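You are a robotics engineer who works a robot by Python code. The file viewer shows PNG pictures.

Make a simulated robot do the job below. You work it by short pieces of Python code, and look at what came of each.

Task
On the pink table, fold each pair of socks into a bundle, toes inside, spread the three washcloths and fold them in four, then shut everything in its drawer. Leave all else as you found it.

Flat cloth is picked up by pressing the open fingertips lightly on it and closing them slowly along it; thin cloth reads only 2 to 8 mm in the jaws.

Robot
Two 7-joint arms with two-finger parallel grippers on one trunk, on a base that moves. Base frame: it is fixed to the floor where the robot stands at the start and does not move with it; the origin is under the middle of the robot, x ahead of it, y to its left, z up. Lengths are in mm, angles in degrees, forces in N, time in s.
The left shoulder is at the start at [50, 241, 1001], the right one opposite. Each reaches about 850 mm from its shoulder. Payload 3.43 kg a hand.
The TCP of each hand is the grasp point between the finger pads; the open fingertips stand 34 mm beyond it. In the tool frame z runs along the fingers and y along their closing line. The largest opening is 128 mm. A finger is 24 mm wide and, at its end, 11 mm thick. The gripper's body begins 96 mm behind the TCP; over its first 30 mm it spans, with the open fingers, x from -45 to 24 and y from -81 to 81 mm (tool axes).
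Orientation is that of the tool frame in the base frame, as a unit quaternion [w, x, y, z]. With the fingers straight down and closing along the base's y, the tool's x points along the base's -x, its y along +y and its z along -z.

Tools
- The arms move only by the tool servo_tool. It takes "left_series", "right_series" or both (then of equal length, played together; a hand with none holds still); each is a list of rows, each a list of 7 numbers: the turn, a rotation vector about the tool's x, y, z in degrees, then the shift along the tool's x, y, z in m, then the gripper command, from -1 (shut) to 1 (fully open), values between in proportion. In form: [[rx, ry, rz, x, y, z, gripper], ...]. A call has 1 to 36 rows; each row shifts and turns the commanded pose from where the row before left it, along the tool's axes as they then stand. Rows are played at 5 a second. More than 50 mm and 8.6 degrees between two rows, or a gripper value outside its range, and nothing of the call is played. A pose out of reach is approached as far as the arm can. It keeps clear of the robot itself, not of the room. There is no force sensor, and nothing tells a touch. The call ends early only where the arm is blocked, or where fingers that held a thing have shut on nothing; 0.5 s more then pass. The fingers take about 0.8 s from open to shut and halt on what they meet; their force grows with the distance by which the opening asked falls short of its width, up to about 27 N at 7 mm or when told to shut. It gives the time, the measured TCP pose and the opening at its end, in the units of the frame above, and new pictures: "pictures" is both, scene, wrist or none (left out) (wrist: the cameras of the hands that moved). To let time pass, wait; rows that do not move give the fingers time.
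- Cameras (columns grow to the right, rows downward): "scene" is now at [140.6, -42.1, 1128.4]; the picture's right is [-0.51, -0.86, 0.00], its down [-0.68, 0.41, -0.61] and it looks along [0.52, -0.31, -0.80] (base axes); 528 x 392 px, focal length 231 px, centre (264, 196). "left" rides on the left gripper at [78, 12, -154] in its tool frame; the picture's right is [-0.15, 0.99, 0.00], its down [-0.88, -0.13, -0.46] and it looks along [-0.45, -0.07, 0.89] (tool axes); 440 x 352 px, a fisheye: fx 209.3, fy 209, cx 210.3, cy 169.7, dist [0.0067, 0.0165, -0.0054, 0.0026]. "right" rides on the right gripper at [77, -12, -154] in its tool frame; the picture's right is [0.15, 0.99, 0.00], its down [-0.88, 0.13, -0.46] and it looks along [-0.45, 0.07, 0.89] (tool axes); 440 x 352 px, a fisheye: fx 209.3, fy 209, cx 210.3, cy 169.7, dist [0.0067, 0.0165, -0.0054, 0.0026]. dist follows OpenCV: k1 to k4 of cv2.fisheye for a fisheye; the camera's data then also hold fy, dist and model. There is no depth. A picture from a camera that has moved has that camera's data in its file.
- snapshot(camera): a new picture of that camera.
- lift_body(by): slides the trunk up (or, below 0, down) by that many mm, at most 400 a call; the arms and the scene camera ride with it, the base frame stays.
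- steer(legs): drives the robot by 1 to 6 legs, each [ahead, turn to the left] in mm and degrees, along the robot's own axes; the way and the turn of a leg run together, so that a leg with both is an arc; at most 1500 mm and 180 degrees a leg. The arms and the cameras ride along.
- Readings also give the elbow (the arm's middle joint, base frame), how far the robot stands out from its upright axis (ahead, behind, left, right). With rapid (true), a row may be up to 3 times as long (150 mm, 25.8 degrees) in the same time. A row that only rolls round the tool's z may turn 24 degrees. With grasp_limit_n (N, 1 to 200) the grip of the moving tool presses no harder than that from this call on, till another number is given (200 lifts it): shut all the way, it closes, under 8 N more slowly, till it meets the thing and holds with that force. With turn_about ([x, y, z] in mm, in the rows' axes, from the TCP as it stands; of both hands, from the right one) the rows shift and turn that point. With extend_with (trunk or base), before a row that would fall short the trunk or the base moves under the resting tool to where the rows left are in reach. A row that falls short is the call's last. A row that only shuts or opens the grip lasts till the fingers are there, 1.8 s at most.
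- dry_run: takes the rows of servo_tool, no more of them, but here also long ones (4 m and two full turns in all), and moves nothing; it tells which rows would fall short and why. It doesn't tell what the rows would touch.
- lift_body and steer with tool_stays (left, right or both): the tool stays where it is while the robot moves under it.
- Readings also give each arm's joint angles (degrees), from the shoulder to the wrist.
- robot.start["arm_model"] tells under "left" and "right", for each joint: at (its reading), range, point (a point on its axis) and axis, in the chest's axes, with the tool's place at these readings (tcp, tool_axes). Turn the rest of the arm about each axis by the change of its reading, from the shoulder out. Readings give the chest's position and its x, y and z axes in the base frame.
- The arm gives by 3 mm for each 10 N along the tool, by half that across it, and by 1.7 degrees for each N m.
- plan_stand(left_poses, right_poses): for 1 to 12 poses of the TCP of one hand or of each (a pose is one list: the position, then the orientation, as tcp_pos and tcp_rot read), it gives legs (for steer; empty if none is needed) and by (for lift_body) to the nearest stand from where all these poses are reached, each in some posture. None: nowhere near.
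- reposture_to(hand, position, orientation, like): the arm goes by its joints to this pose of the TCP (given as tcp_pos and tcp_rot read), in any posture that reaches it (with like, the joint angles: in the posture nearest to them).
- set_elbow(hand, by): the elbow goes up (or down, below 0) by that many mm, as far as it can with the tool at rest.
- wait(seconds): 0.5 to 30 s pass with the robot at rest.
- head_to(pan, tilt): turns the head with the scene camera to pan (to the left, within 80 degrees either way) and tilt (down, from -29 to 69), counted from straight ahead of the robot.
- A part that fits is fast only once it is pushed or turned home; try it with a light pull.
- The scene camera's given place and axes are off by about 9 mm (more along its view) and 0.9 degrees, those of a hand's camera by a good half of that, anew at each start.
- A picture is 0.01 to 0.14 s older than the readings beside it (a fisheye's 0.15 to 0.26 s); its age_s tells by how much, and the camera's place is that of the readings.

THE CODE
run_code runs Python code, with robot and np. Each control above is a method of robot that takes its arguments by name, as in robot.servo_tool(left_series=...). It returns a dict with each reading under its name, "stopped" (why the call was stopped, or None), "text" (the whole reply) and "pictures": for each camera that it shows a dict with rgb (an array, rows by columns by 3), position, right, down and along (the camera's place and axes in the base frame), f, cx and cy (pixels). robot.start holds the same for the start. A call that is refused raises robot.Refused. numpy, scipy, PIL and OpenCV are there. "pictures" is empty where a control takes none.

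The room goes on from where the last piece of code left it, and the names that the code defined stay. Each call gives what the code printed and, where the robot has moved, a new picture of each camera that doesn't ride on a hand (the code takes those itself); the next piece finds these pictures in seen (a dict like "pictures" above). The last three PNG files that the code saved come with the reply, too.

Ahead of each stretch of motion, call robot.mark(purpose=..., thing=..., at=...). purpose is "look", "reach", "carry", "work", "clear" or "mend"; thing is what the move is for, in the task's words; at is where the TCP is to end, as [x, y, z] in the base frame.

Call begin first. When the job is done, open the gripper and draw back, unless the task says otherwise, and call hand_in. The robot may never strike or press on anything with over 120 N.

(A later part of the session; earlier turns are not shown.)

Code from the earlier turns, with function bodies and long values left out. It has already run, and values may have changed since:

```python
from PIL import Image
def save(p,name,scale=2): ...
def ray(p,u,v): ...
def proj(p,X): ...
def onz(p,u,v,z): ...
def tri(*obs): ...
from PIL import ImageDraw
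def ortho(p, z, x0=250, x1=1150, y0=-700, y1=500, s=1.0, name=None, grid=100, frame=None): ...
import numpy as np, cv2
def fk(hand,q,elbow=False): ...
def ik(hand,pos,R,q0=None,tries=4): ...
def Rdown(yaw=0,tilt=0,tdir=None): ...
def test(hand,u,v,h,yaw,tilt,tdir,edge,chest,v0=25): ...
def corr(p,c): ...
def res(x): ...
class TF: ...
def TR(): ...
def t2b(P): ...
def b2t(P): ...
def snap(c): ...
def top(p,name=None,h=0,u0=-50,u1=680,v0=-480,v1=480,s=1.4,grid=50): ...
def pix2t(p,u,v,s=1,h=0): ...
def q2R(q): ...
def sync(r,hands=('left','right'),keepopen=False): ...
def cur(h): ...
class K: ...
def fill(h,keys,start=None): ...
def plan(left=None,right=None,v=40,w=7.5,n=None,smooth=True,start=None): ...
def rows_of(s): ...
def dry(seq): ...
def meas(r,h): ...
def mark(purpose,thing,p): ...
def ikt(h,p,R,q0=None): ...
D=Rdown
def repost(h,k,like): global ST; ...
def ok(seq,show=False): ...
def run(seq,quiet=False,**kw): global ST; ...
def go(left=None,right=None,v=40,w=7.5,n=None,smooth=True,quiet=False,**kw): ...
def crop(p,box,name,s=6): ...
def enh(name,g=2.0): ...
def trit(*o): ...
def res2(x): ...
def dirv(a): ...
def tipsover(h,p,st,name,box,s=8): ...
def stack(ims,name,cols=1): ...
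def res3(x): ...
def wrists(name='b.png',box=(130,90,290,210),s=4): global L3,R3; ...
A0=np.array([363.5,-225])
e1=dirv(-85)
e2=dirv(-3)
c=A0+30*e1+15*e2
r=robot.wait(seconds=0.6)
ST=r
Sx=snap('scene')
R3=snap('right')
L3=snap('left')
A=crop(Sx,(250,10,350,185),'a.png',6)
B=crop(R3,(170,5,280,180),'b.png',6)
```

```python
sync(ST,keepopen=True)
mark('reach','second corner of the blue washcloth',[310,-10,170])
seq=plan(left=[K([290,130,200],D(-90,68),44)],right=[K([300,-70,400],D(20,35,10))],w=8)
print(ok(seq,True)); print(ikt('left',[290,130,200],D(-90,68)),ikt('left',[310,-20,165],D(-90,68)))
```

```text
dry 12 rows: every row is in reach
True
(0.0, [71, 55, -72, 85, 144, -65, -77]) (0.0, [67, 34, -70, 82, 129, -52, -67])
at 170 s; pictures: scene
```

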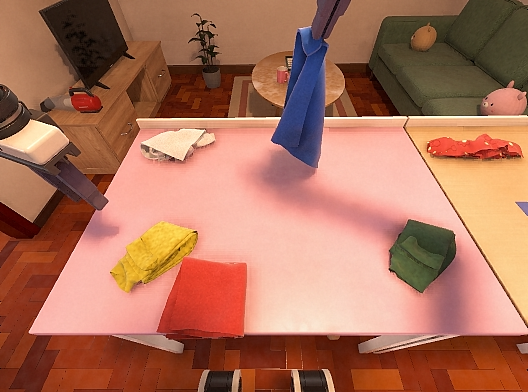

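```python
run(seq); ST=robot.wait(seconds=1.5)
L3=snap('left');Sx=snap('scene');R3=snap('right');save(L3,'c.png',3);crop(Sx,(130,0,400,230),'a.png',4)
```

```text
left t 175.5 tip [290.3 130.2 201.3] err [0.3 0.2 1.3] rot err 0.6 open 44.6 q [80, 56, -85, 85, 152, -61, -83]
right t 175.5 tip [299.9 -69.4 399.7] err [-0.1  0.6 -0.3] rot err 0.2 open 3.4 q [119, 30, -76, 98, 89, -97, 49]
at 178 s; pictures: scene, c.png, a.png
```

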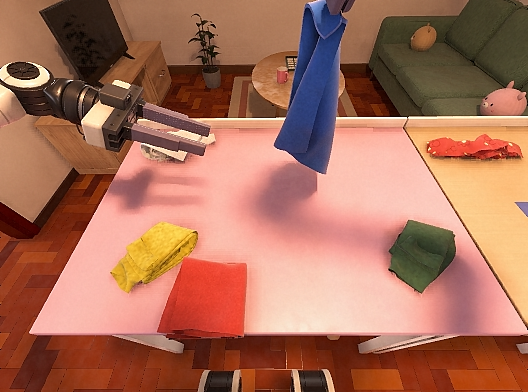

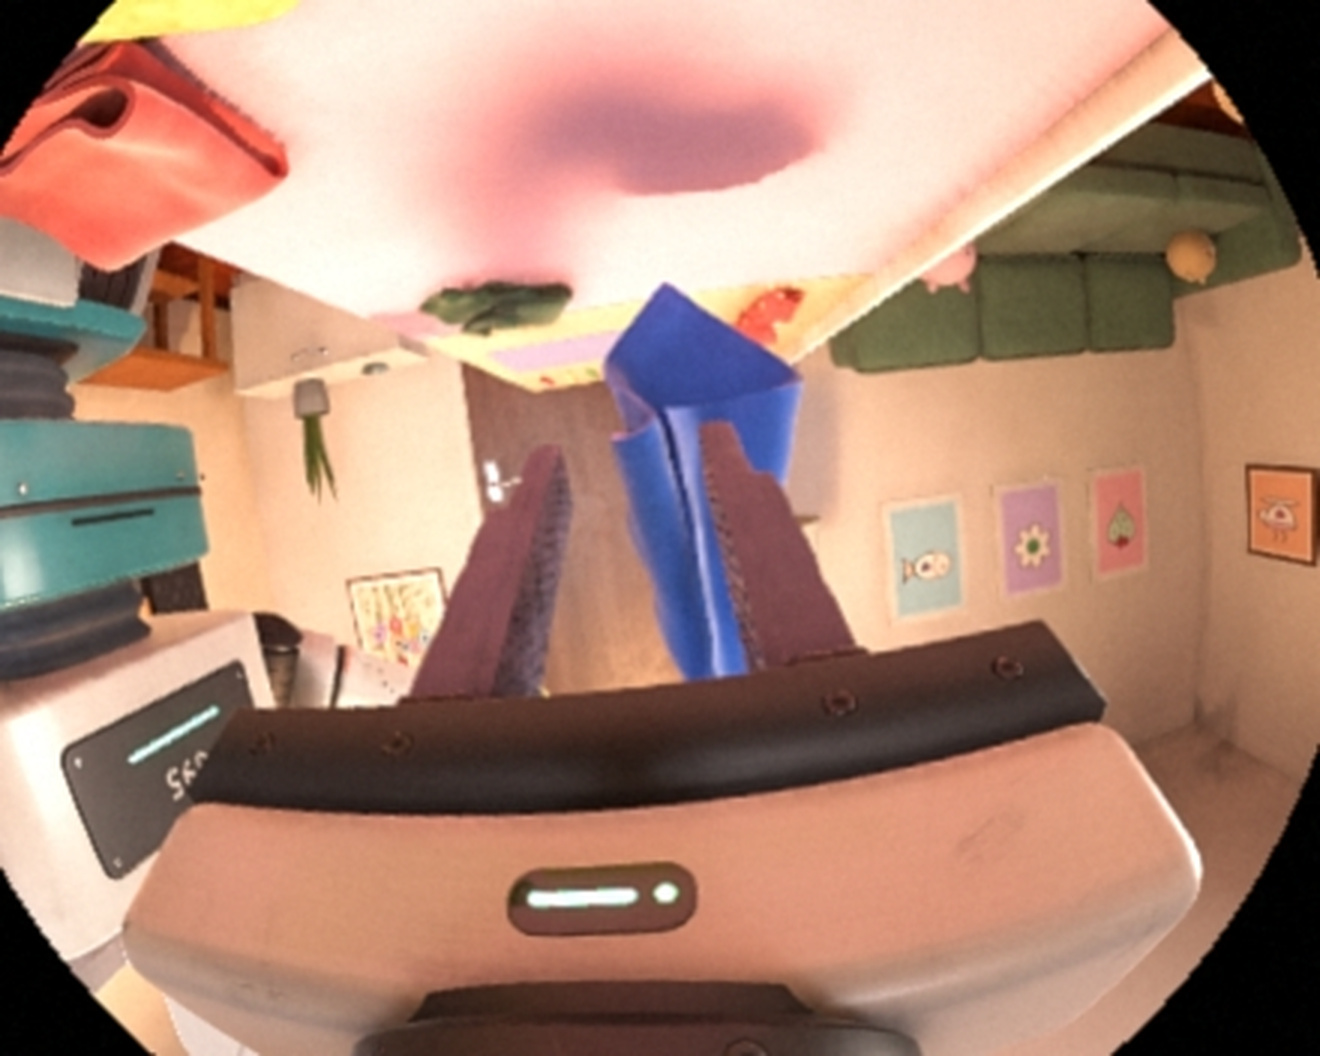

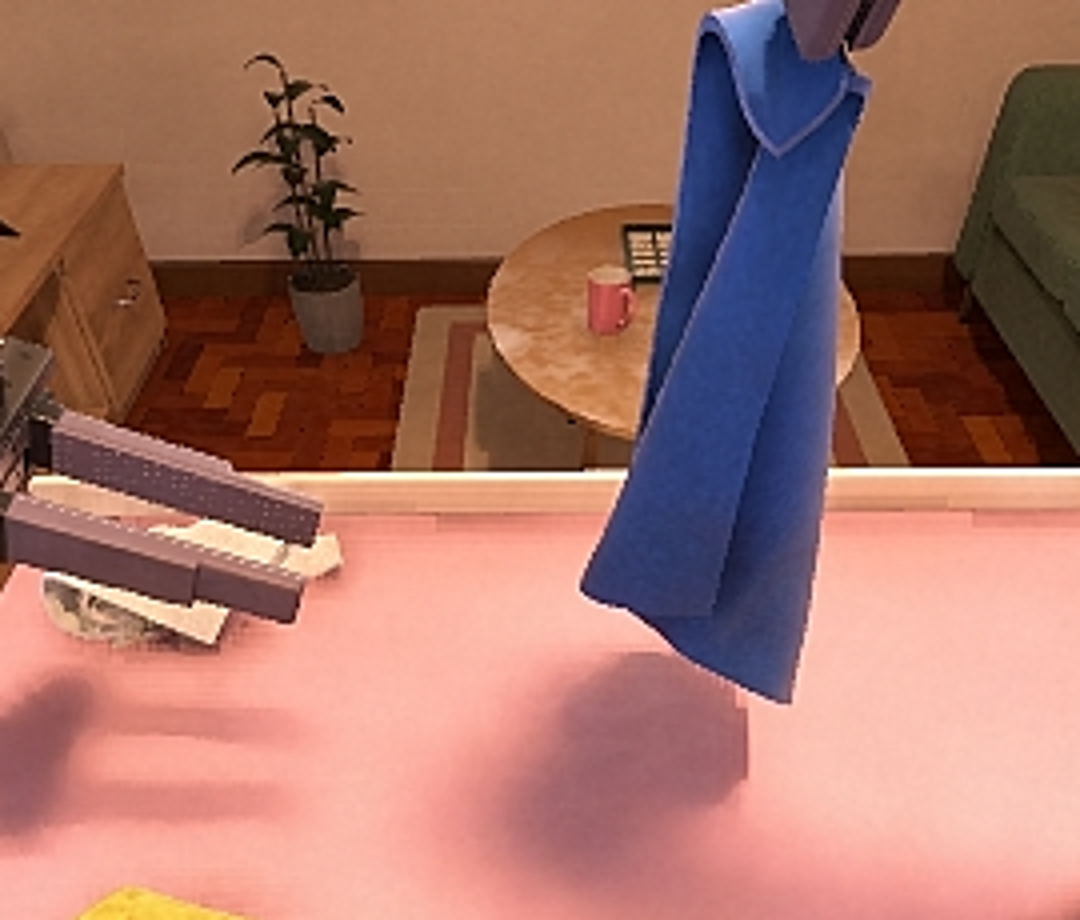

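```python
L3=snap('left');Sx=snap('scene');R3=snap('right')
A=crop(L3,(185,85,285,200),'a.png',8);B=crop(Sx,(255,70,355,185),'a.png',8);stack([A,B],'a.png',2);enh('a.png',1.8)
crop(R3,(160,0,300,175),'b.png',5);enh('b.png',1.8)
```

```text
at 179 s; pictures: a.png, b.png
```

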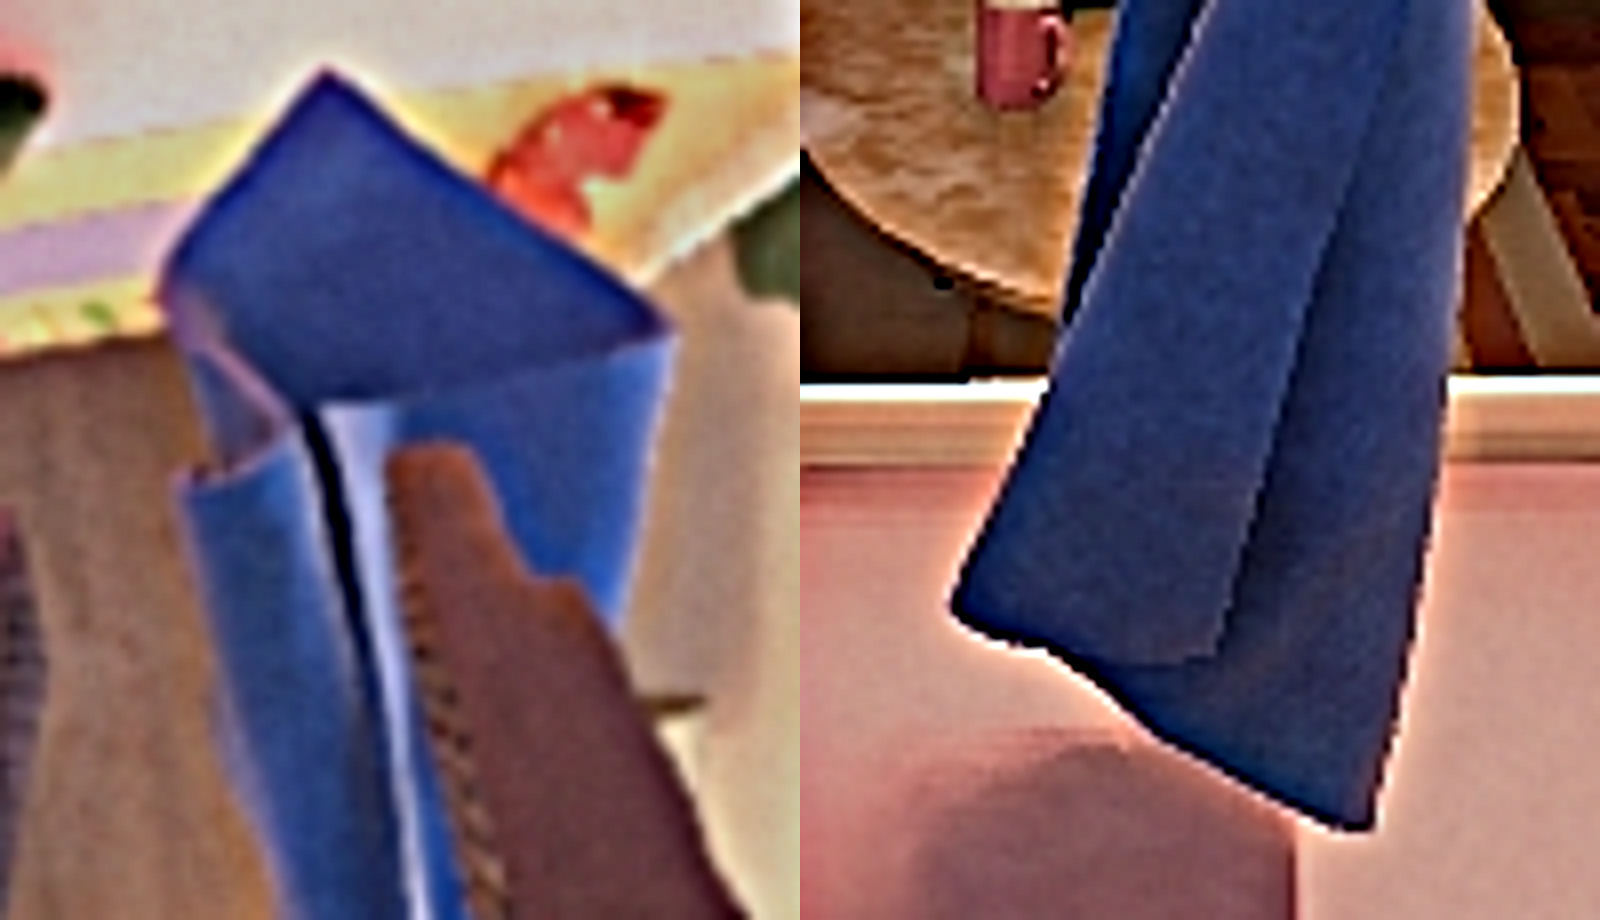

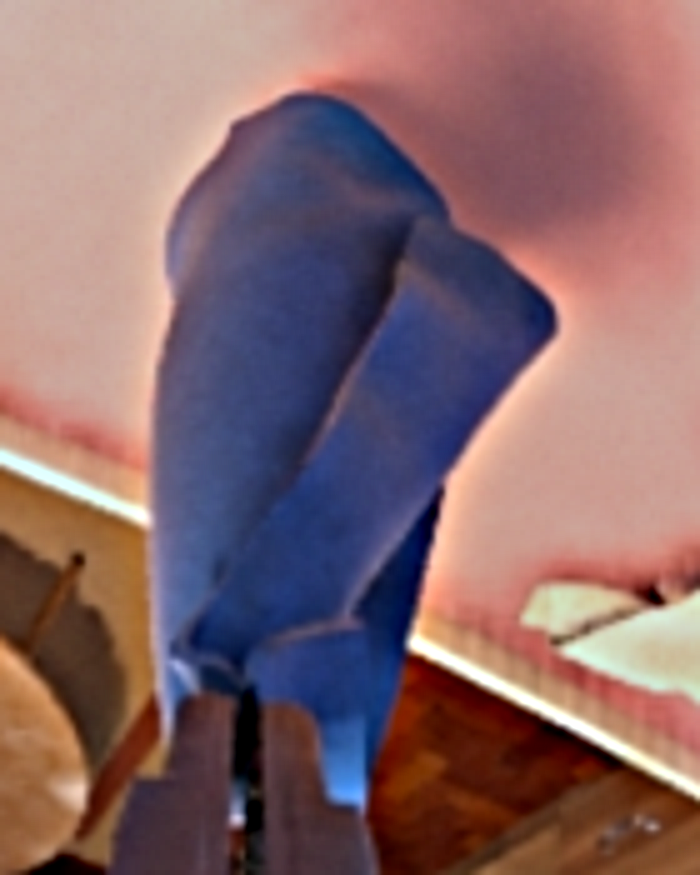

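```python
Lp=lambda u,v:(L3,185+u/8,85+v/8); Sp=lambda u,v:(Sx,255+(u-800)/8,70+v/8); Rp=lambda u,v:(R3,160+u/5,v/5)
print('F2',trit(Lp(295,420),Sp(952,605),Rp(557,322)))
print('F2 alt',trit(Lp(182,483),Sp(952,605),Rp(557,322)))
print('C',trit(Lp(182,483),Sp(1217,657),Rp(412,218)))
print('C s+r',trit(Sp(1217,657),Rp(412,218)),'F2 s+r',trit(Sp(952,605),Rp(557,322)))
print('F1',trit(Lp(160,290),Sp(1375,828),Rp(310,92)))
print('D',trit(Lp(325,68),Rp(233,125)))
print('F3',trit(Lp(678,330),Rp(168,250)))
```

```text
F2 (array([299.,   6., 176.]), [5.8, 2.3, 7.5])
F2 alt (array([284.,   4., 188.]), [3.7, 2.9, 2.6])
C (array([278., -59., 183.]), [1.7, 2.8, 3.5])
C s+r (array([285., -59., 175.]), [1.2, 1.2]) F2 s+r (array([287.,   4., 187.]), [1.8, 1.8])
F1 (array([ 276., -107.,  129.]), [1.7, 3.9, 3.3])
D (array([ 330., -126.,   71.]), [0.7, 0.7])
F3 (array([ 391., -121.,  145.]), [27.3, 27.3])
at 179 s; pictures: none, as the robot has not moved
```

```python
mark('work','turn the blue washcloth',[300,-70,400])
go(right=[K([300,-70,400],D(100,37,10)),K([300,-70,400],D(180,40,10))],w=8.3)
ST=robot.wait(seconds=2)
L3=snap('left');Sx=snap('scene');R3=snap('right')
A=crop(L3,(150,60,310,240),'a.png',5);B=crop(Sx,(230,0,390,200),'a.png',5);stack([A,B],'a.png',2);enh('a.png',1.6);save(R3,'b.png',2)
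```

```text
right t 183.1 tip [300.  -70.3 399.3] err [ 0.  -0.3 -0.7] rot err 0.5 open 3.1 q [120, 33, -77, 104, 86, -94, -108]
at 186 s; pictures: scene, a.png, b.png
```

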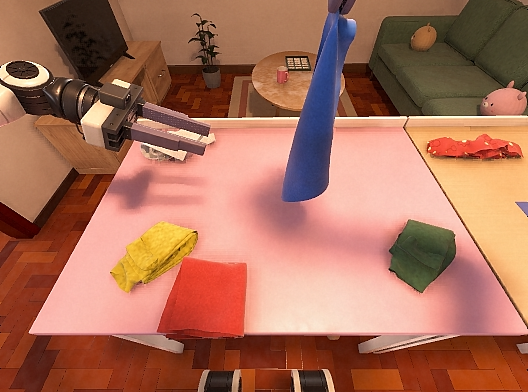

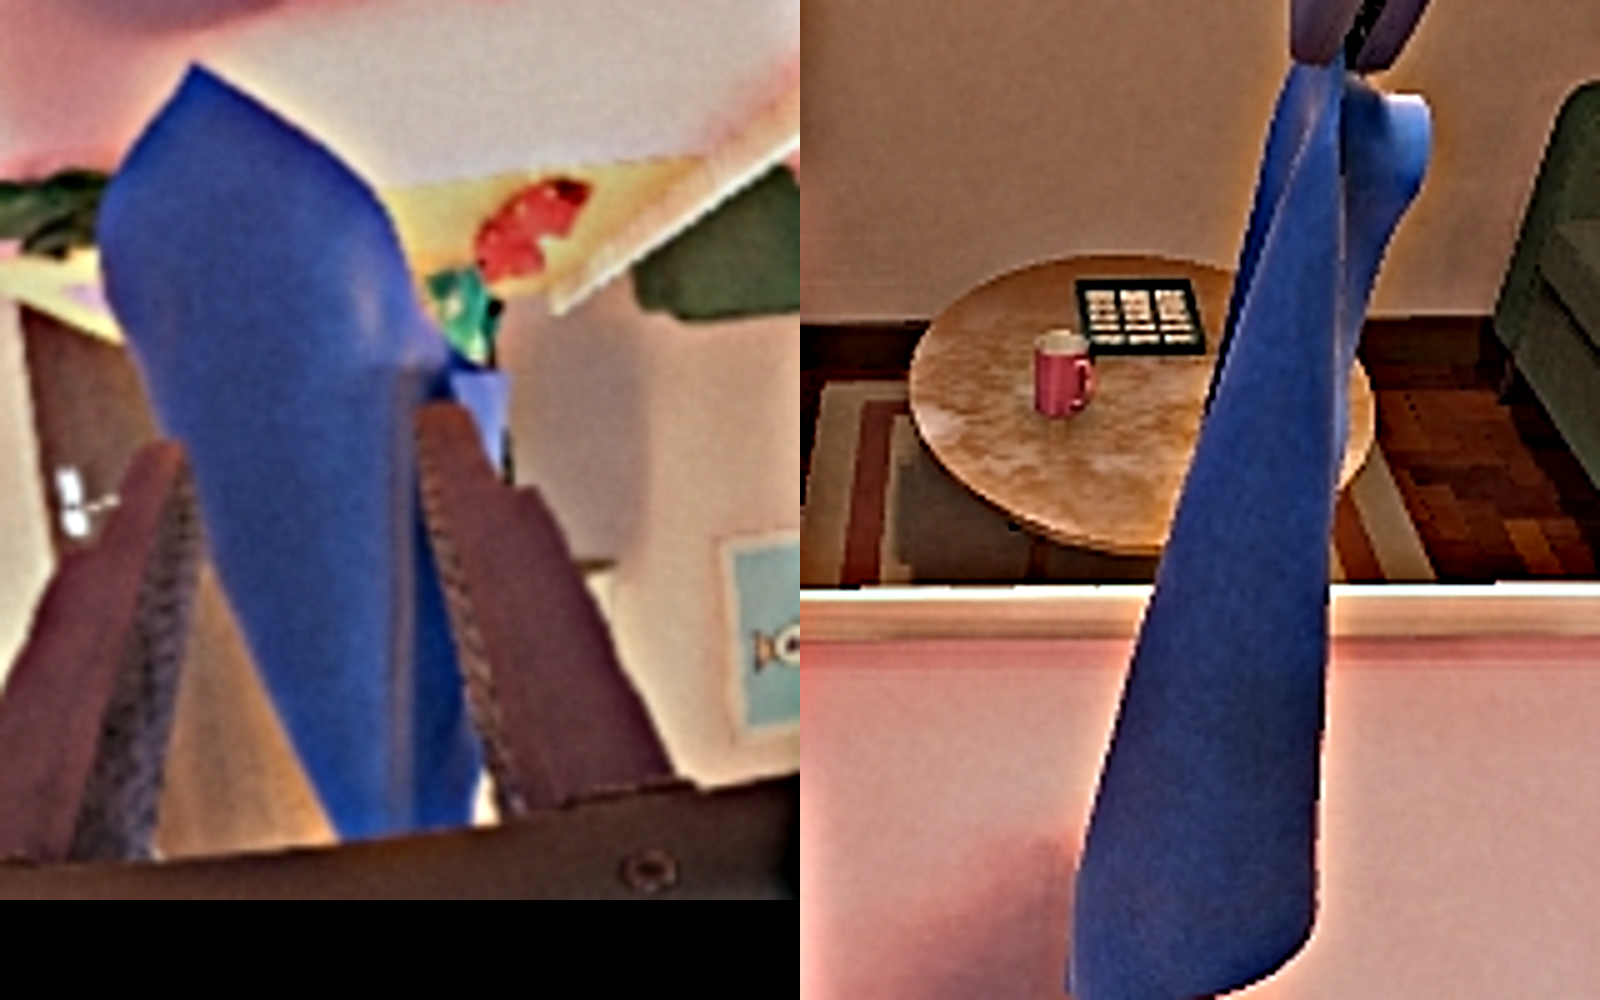

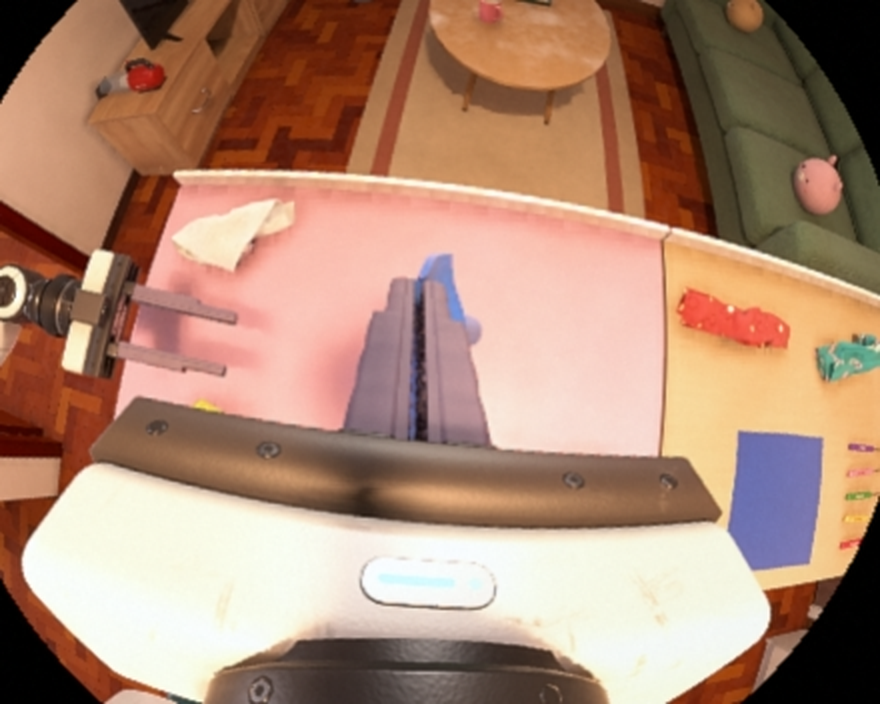

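```python
ST=robot.wait(seconds=1.5)
L3=snap('left');Sx=snap('scene')
crop(L3,(200,90,280,170),'a.png',12);enh('a.png',2.0)
def rayt(p,u,v):
    o,d=ray(p,u-.5,v-.5); return b2t(o),d@TR()
def onv(p,u,v,vv):
    o,d=rayt(p,u,v); return (o+d*(vv-o[1])/d[1]).round()
print(rayt(L3,246,134))
for nm,(u,v) in dict(D=(189,72.4),C=(240,134),F2=(251.5,134.4),near=(170,104)).items(): print(nm,[onv(L3,u,v,vv) for vv in (-20,-70,-120)])
```

```text
(array([302.03305439, 337.98248356, 197.65228646]), array([ 0.12393205, -0.99038165, -0.06152263]))
D [array([265., -20.,  49.]), array([260., -70.,  28.]), array([ 255., -120.,    8.])]
C [array([337., -20., 174.]), array([341., -70., 171.]), array([ 346., -120.,  167.])]
F2 [array([356., -20., 177.]), array([364., -70., 175.]), array([ 371., -120.,  172.])]
near [array([224., -20., 102.]), array([213., -70.,  88.]), array([ 202., -120.,   75.])]
at 190 s; pictures: scene, a.png
```

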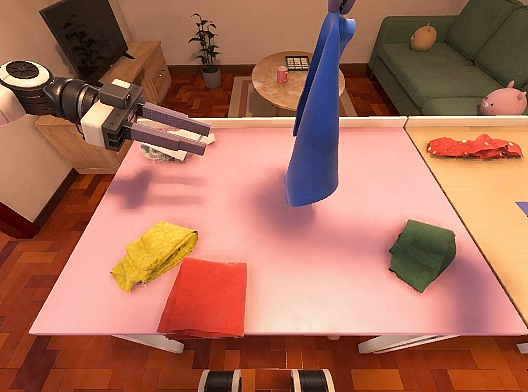

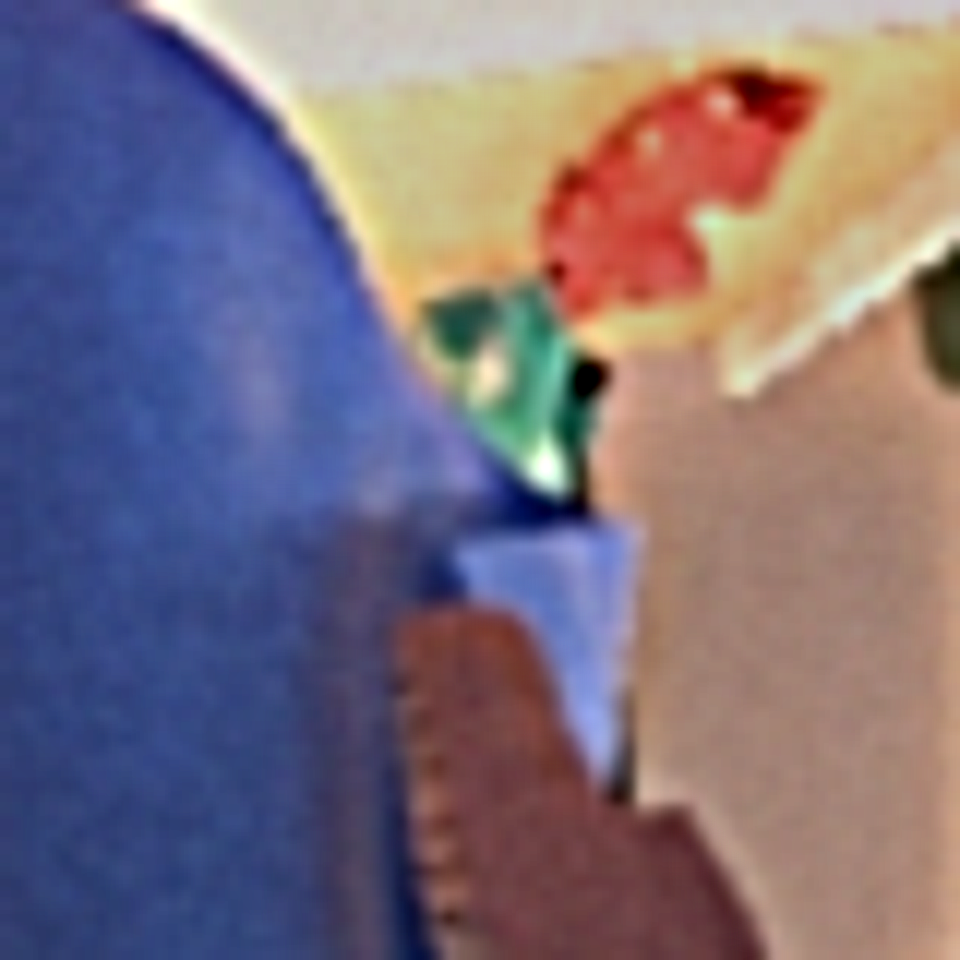

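```python
ims=[];shots=[]
for k in range(4):
    ST=robot.wait(seconds=1.3 if k<3 else 3)
    L3=snap('left');Sx=snap('scene');shots.append((L3,Sx))
    ims+=[crop(L3,(200,95,270,165),'a.png',6),crop(Sx,(270,90,340,160),'a.png',6)]
stack(ims,'a.png',4);enh('a.png',1.8)
```

```text
at 198 s; pictures: scene, a.png
```

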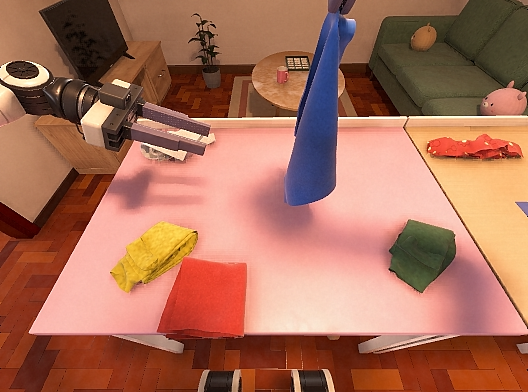

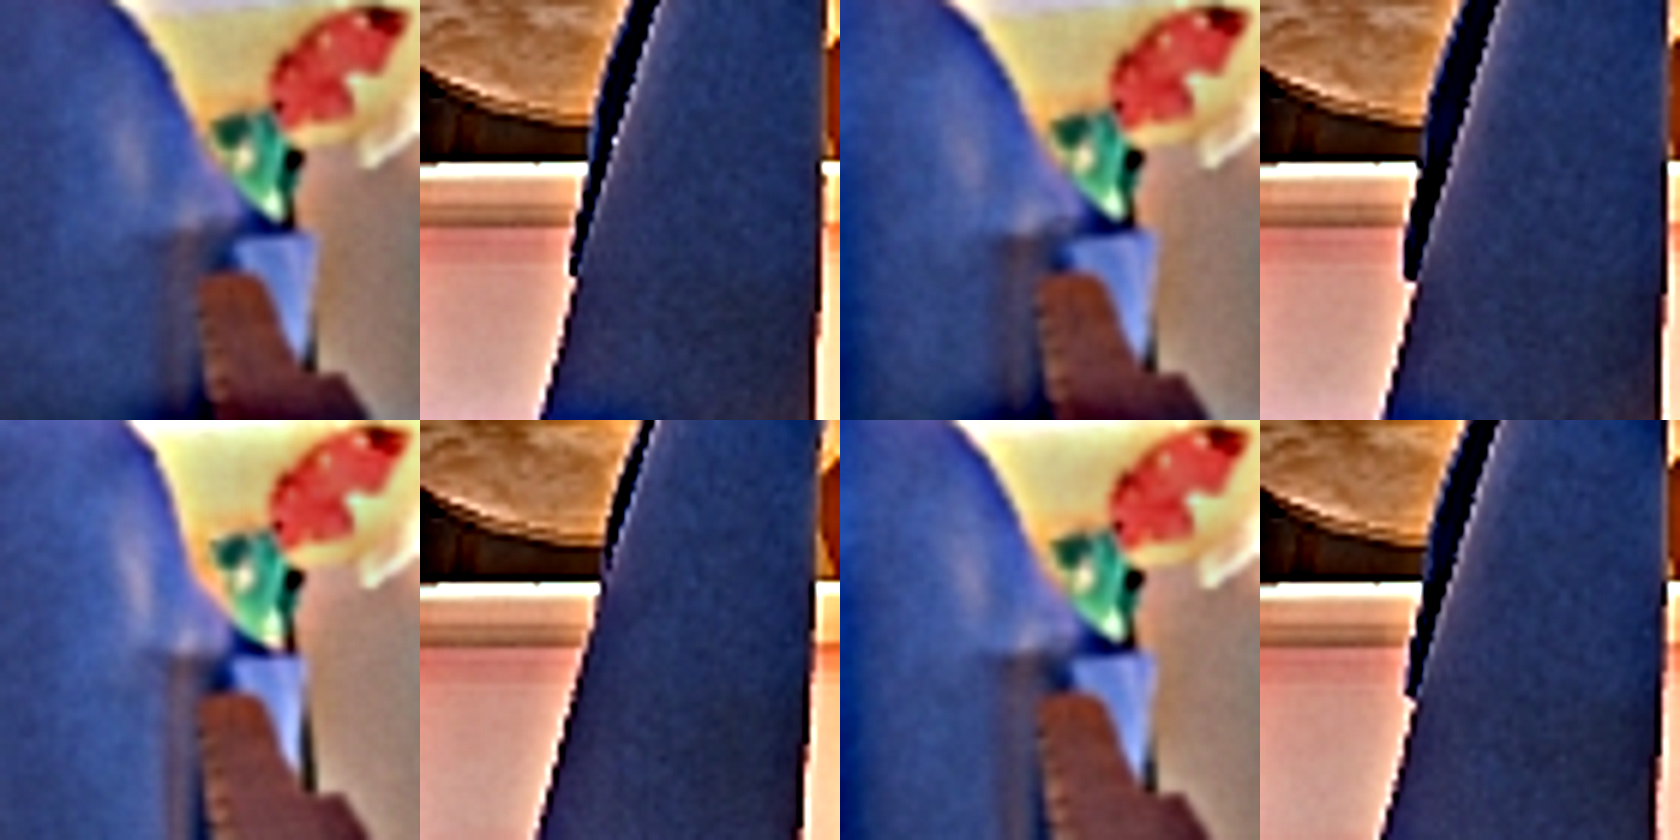

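```python
print(trit((L3,238.3,135),(Sx,294.5,136.2)),trit((L3,252,135),(Sx,294.5,136.2)))
print([onv(L3,252,134.5,vv) for vv in (-90,-110,-130)],[onv(L3,234,130,vv) for vv in (-40,-60,-80)])
for yaw,t in [(-90,68),(-105,68),(-115,60),(-120,68)]:
    print(yaw,t,ikt('left',[345,-70,185],D(yaw,t)),ikt('left',[285,-70,185],D(yaw,t)))
```

```text
(array([335., -39., 174.]), [0.7, 0.7]) (array([354., -40., 170.]), [9.5, 9.5])
[array([368., -90., 174.]), array([ 371., -110.,  173.]), array([ 374., -130.,  171.])] [array([329., -40., 164.]), array([330., -60., 162.]), array([332., -80., 160.])]
-90 68 (0.0, [82, 25, -89, 69, 148, -47, -75]) (0.0, [83, 33, -93, 88, 146, -37, -70])
-105 68 (0.0, [82, 10, -86, 38, 152, -76, -89]) (0.0, [81, 23, -88, 67, 150, -62, -82])
-115 60 (11.0, [86, -8, -70, 8, 129, -97, -97]) (0.0, [87, 13, -90, 52, 147, -77, -85])
-120 68 (32.9, [83, -7, -72, 8, 136, -100, -101]) (0.0, [82, 5, -87, 35, 152, -89, -95])
at 198 s; pictures: none, as the robot has not moved
```

```python
Cc=np.array([335,-39,174.]); Rg=D(-65,80); a=Rg[:,2]; n=np.r_[dirv(25),0]
pre=Cc+15*n+[0,0,15]-45*a
mark('reach','second corner of the blue washcloth',Cc+[10,-20,15])
go(left=[K(pre,Rg,50)],v=25,w=5)
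def overlay(p,pts,box,s,name=None,g=1.8):
    im=crop(p,box,'tmp_.jpg',s); a_=np.asarray(im).astype(np.float32); b_=cv2.GaussianBlur(a_,(0,0),25)
    im=Image.fromarray(np.clip(b_*0.8+g*(a_-b_),0,255).astype(np.uint8)); dr=ImageDraw.Draw(im)
    for X in pts:
        u,v=((proj(p,t2b(np.array(X,float)))+.5)-np.array(box[:2]))*s
        dr.ellipse([u-5,v-5,u+5,v+5],outline=(255,0,0),width=2)
    if name: im.save(name)
    return im
L3=snap('left');Sx=snap('scene')
stack([overlay(L3,[Cc,Cc-10*n+[0,0,15],Cc-10*n+[0,0,15]+26*a],(150,80,290,210),6),overlay(Sx,[Cc],(230,70,370,200),6)],'a.png',2)
```

```text
left t 200.0 tip [331.1   7.7 198.9] err [1.3 0.2 2.1] rot err 0.5 open 50.5 q [69, 49, -83, 106, 135, -10, -62]
at 200 s; pictures: scene, a.png
```

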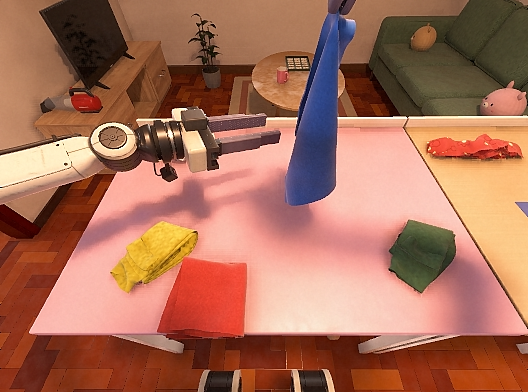

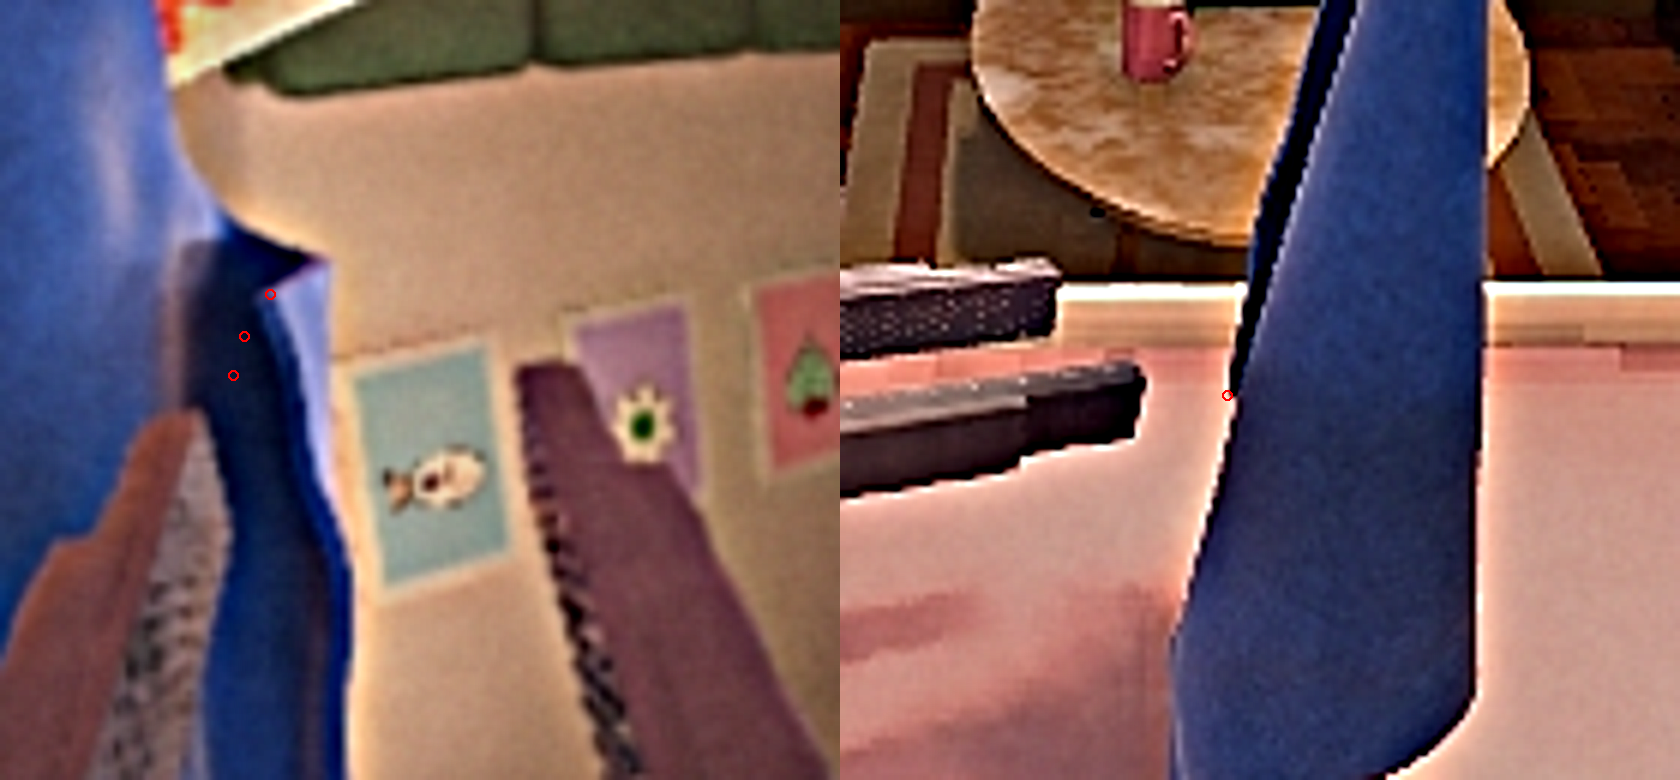

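```python
g=Cc+17*n+[0,0,14]+30*a
go(left=[K(g,Rg,50)],v=13)
L3=snap('left');A=overlay(L3,[],(150,90,290,220),6)
go(left=[K(g-9*n,o=0),K(g-9*n+[0,0,.3],o=0)],n=[6,2],smooth=False)
L3=snap('left');Sx=snap('scene')
stack([A,overlay(L3,[],(150,90,290,220),6)],'a.png',2)
```

```text
left t 201.7 tip [363.9 -58.  183.9] err [1.  0.6 1.1] rot err 0.4 open 50.5 q [71, 35, -87, 94, 132, -7, -58]
left t 203.3 tip [355.4 -61.6 184.4] err [0.7 0.8 1.3] rot err 0.5 open 3.1 q [72, 36, -88, 96, 131, -4, -57]
at 204 s; pictures: scene, a.png
```

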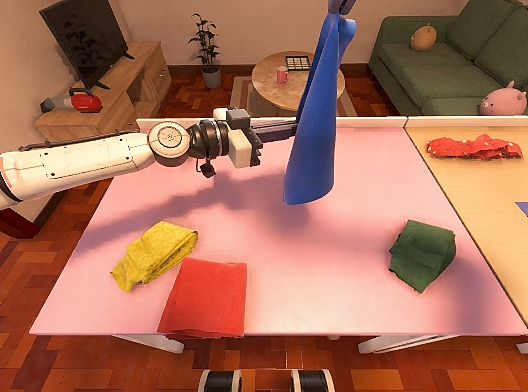

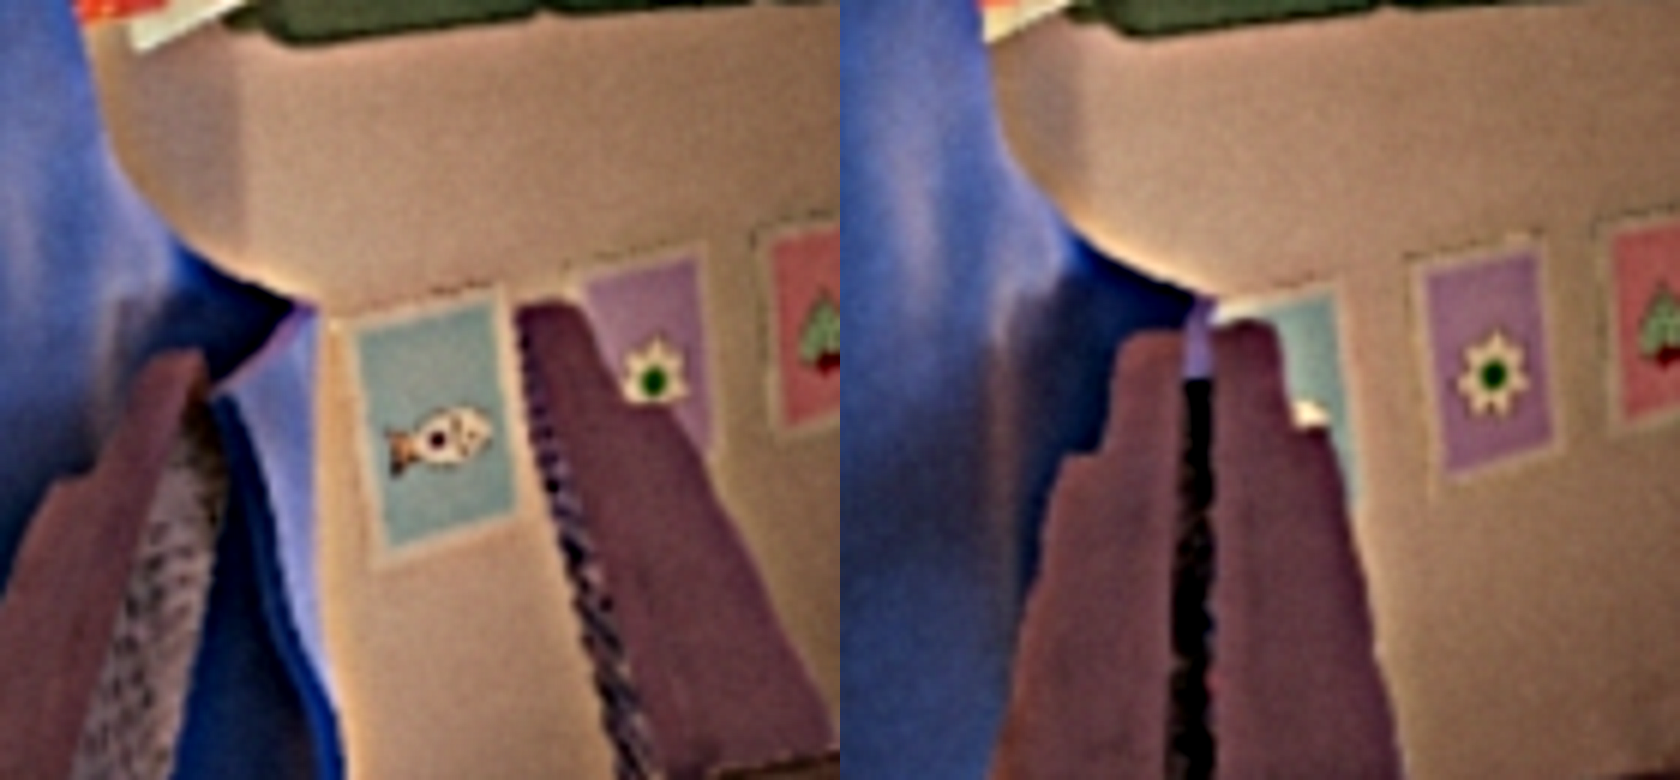

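```python
mark('work','spread the blue washcloth',[360,-65,300])
go(left=[K([365,0,235],D(-80,48,-60)),K([370,37,285],D(-90,25,0))],right=[K([330,-120,355],D(180,38,5)),K([385,-167,305],D(180,35,0))],v=20,w=6)
ST=robot.wait(seconds=1)
Sx=snap('scene');L3=snap('left');R3=snap('right');crop(Sx,(190,0,450,240),'a.png',4);stack([crop(L3,(40,20,400,260),'b.png',2),crop(R3,(40,20,400,260),'b.png',2)],'b.png',2)
```

```text
left t 207.1 tip [370.1  37.7 286.1] err [0.1 0.7 1.1] rot err 0.4 open 2.8 q [136, 2, -126, 74, 122, -65, -32]
right t 207.1 tip [ 385.1 -167.4  304.9] err [ 0.1 -0.4 -0.1] rot err 0.2 open 3.1 q [110, 40, -84, 96, 78, -87, -124]
at 209 s; pictures: scene, a.png, b.png
```

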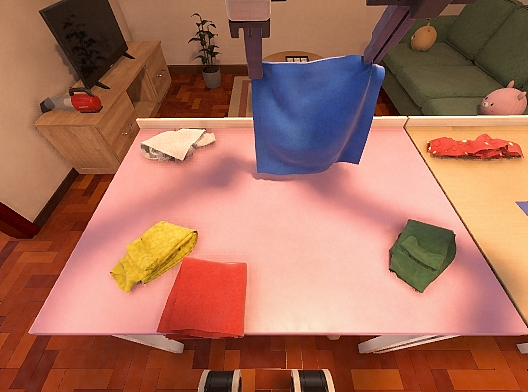

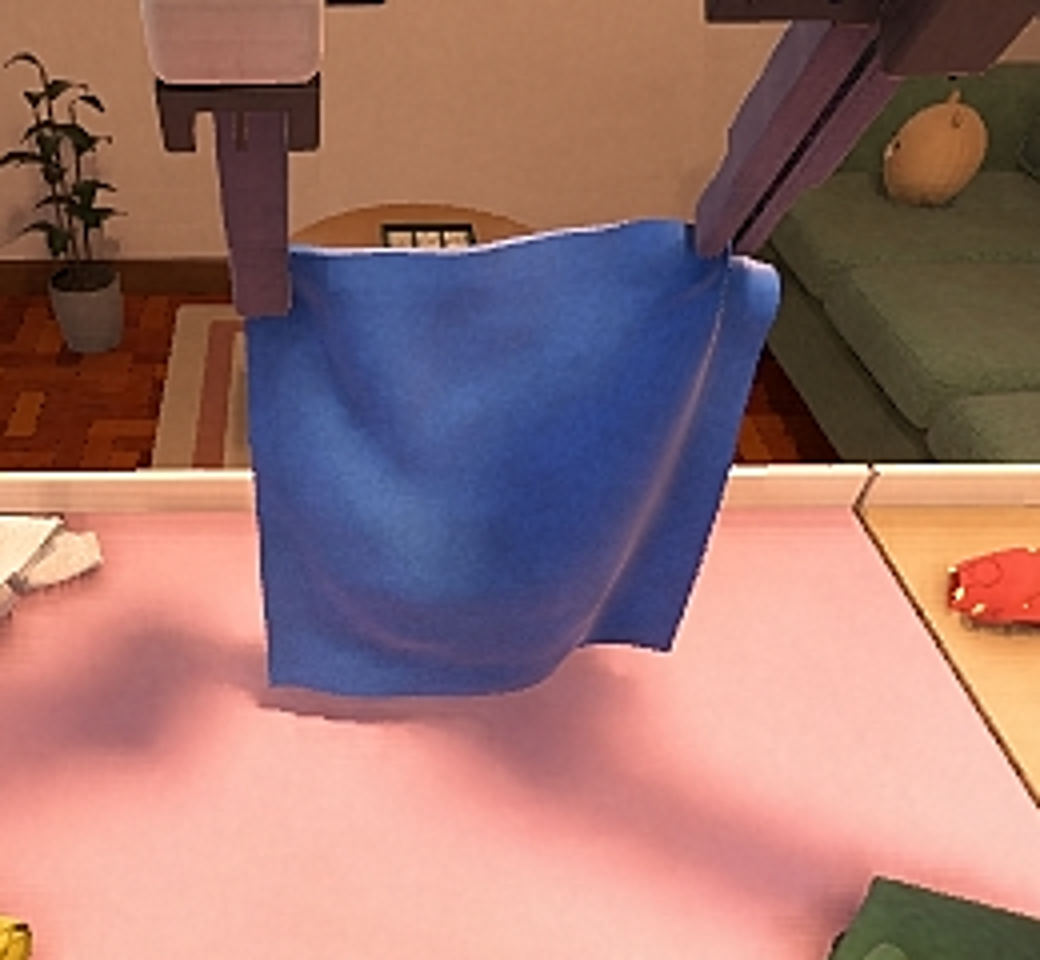

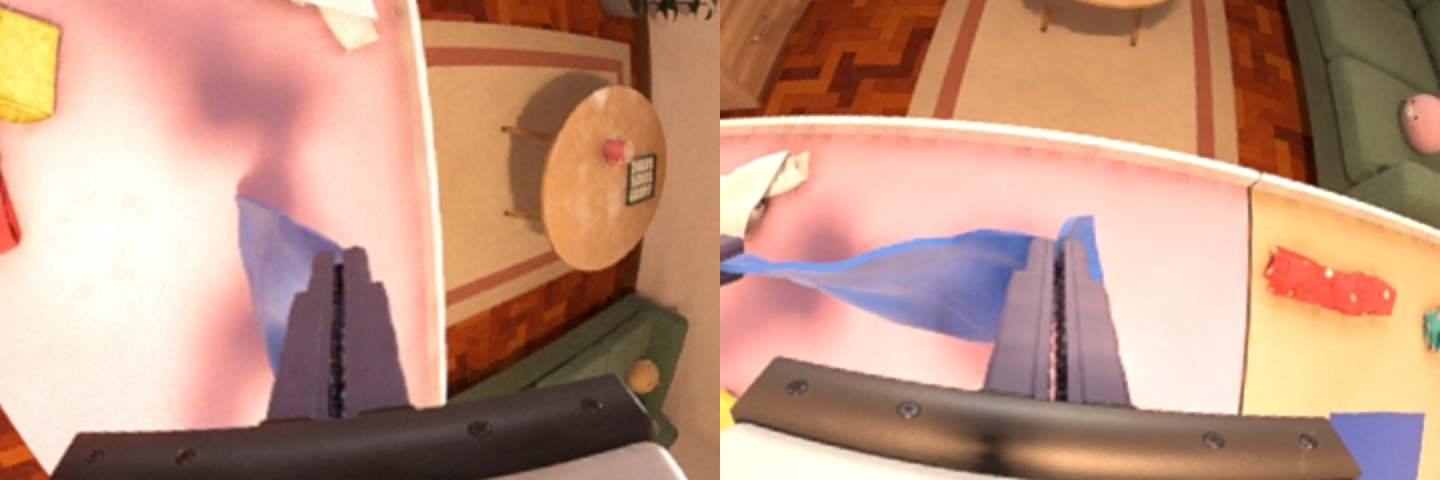

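```python
mark('work','spread the blue washcloth',[50,-62,12])
go(left=[K([365,41,240],D(-90,25,0)),K([260,41,150],D(-90,22,0)),K([145,41,64],D(-90,14,0)),K([46,41,13],D(-90,5,0))],
   right=[K([378,-164,252],D(180,35,0)),K([272,-164,160],D(180,28,0)),K([157,-164,72],D(180,14,0)),K([60,-164,20],D(180,0,0))],v=[24,32,32,24])
wrists(box=(60,40,360,260),s=2);save(snap('scene'),'a.png',2)
```

```text
left t 212.7 tip [46.9 40.1 13.2] err [ 0.9 -0.9  0.2] rot err 0.5 open 2.8 q [127, -8, -130, 128, 93, -37, 34]
right t 212.7 tip [  60.1 -164.8   19.8] err [ 0.1 -0.8 -0.2] rot err 0.2 open 3.1 q [86, 55, -102, 141, 76, -82, -92]
at 213 s; pictures: scene, b.png, a.png
```

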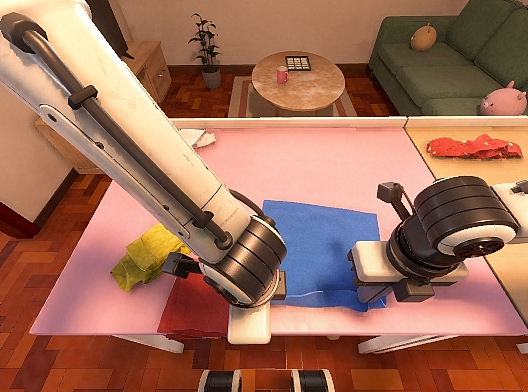

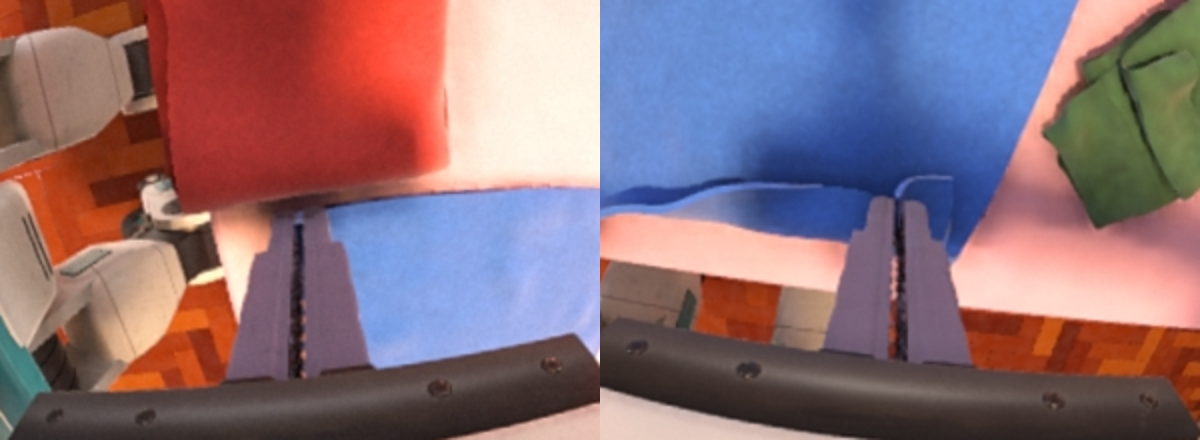

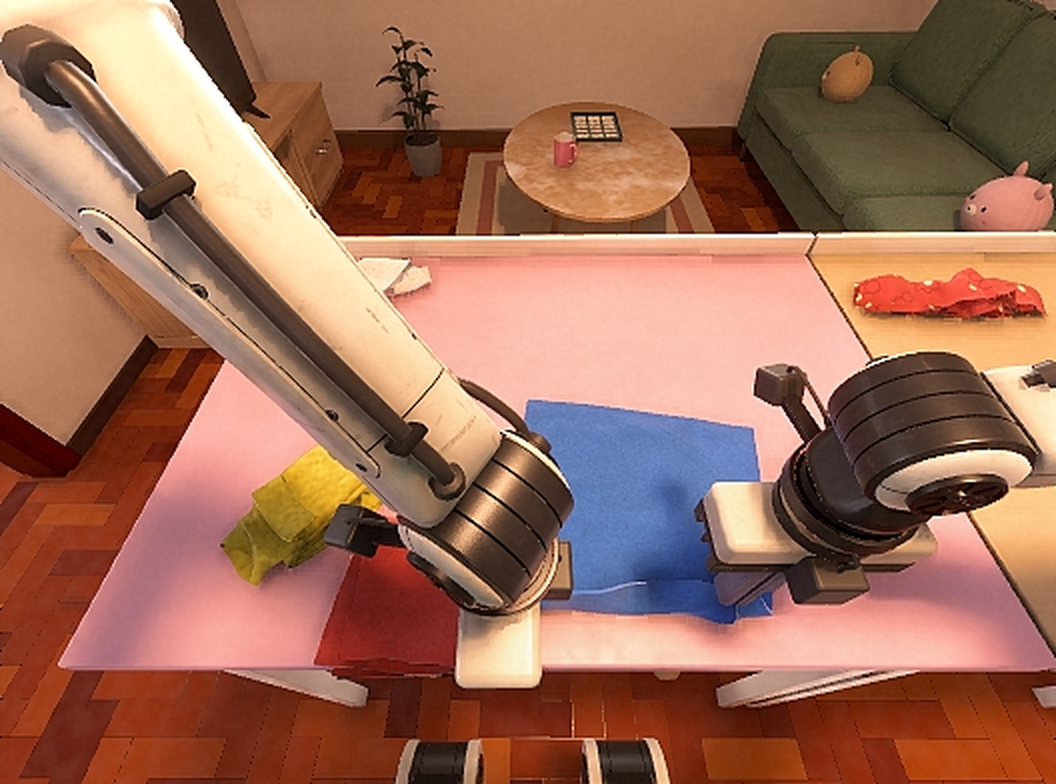

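```python
mark('clear','blue washcloth',[55,-62,70])
go(left=[K([36,41,13],D(-90,0),o=30),K([42,41,70],o=36)],right=[K([58,-178,24],o=40),K([66,-180,80],o=40)],n=[3,3],smooth=False,quiet=True)
Sx=snap('scene')
FLc=pix2t(Sx,527,400,2,4)[:2];FRc=pix2t(Sx,753,428,2,4)[:2];print(FLc,FRc)
mark('reach','far corners of the blue washcloth',[*((FLc+FRc)/2-[29,0]),5])
go(left=[K([*(FLc+[-25,0]),60],D(-99),34)],right=[K([*(FRc+[-25,0]),60],D(81),34)],w=8.4)
Sx=snap('scene');wrists(box=(40,20,400,260),s=2);top(Sx,'a.png',h=4,u0=-60,u1=400,v0=-340,v1=180,s=2)
```

```text
[295.7  27.6] [ 251.6 -247.9]
left t 217.6 tip [272.2  27.2  61.8] err [ 1.5 -0.4  1.8] rot err 0.3 open 33.8 q [109, 3, -122, 78, 118, -66, -37]
right t 217.6 tip [ 226.4 -249.    60. ] err [-0.2 -1.1  0. ] rot err 0.2 open 34.1 q [91, 57, -96, 107, 89, -85, -30]
at 218 s; pictures: scene, b.png, a.png
```

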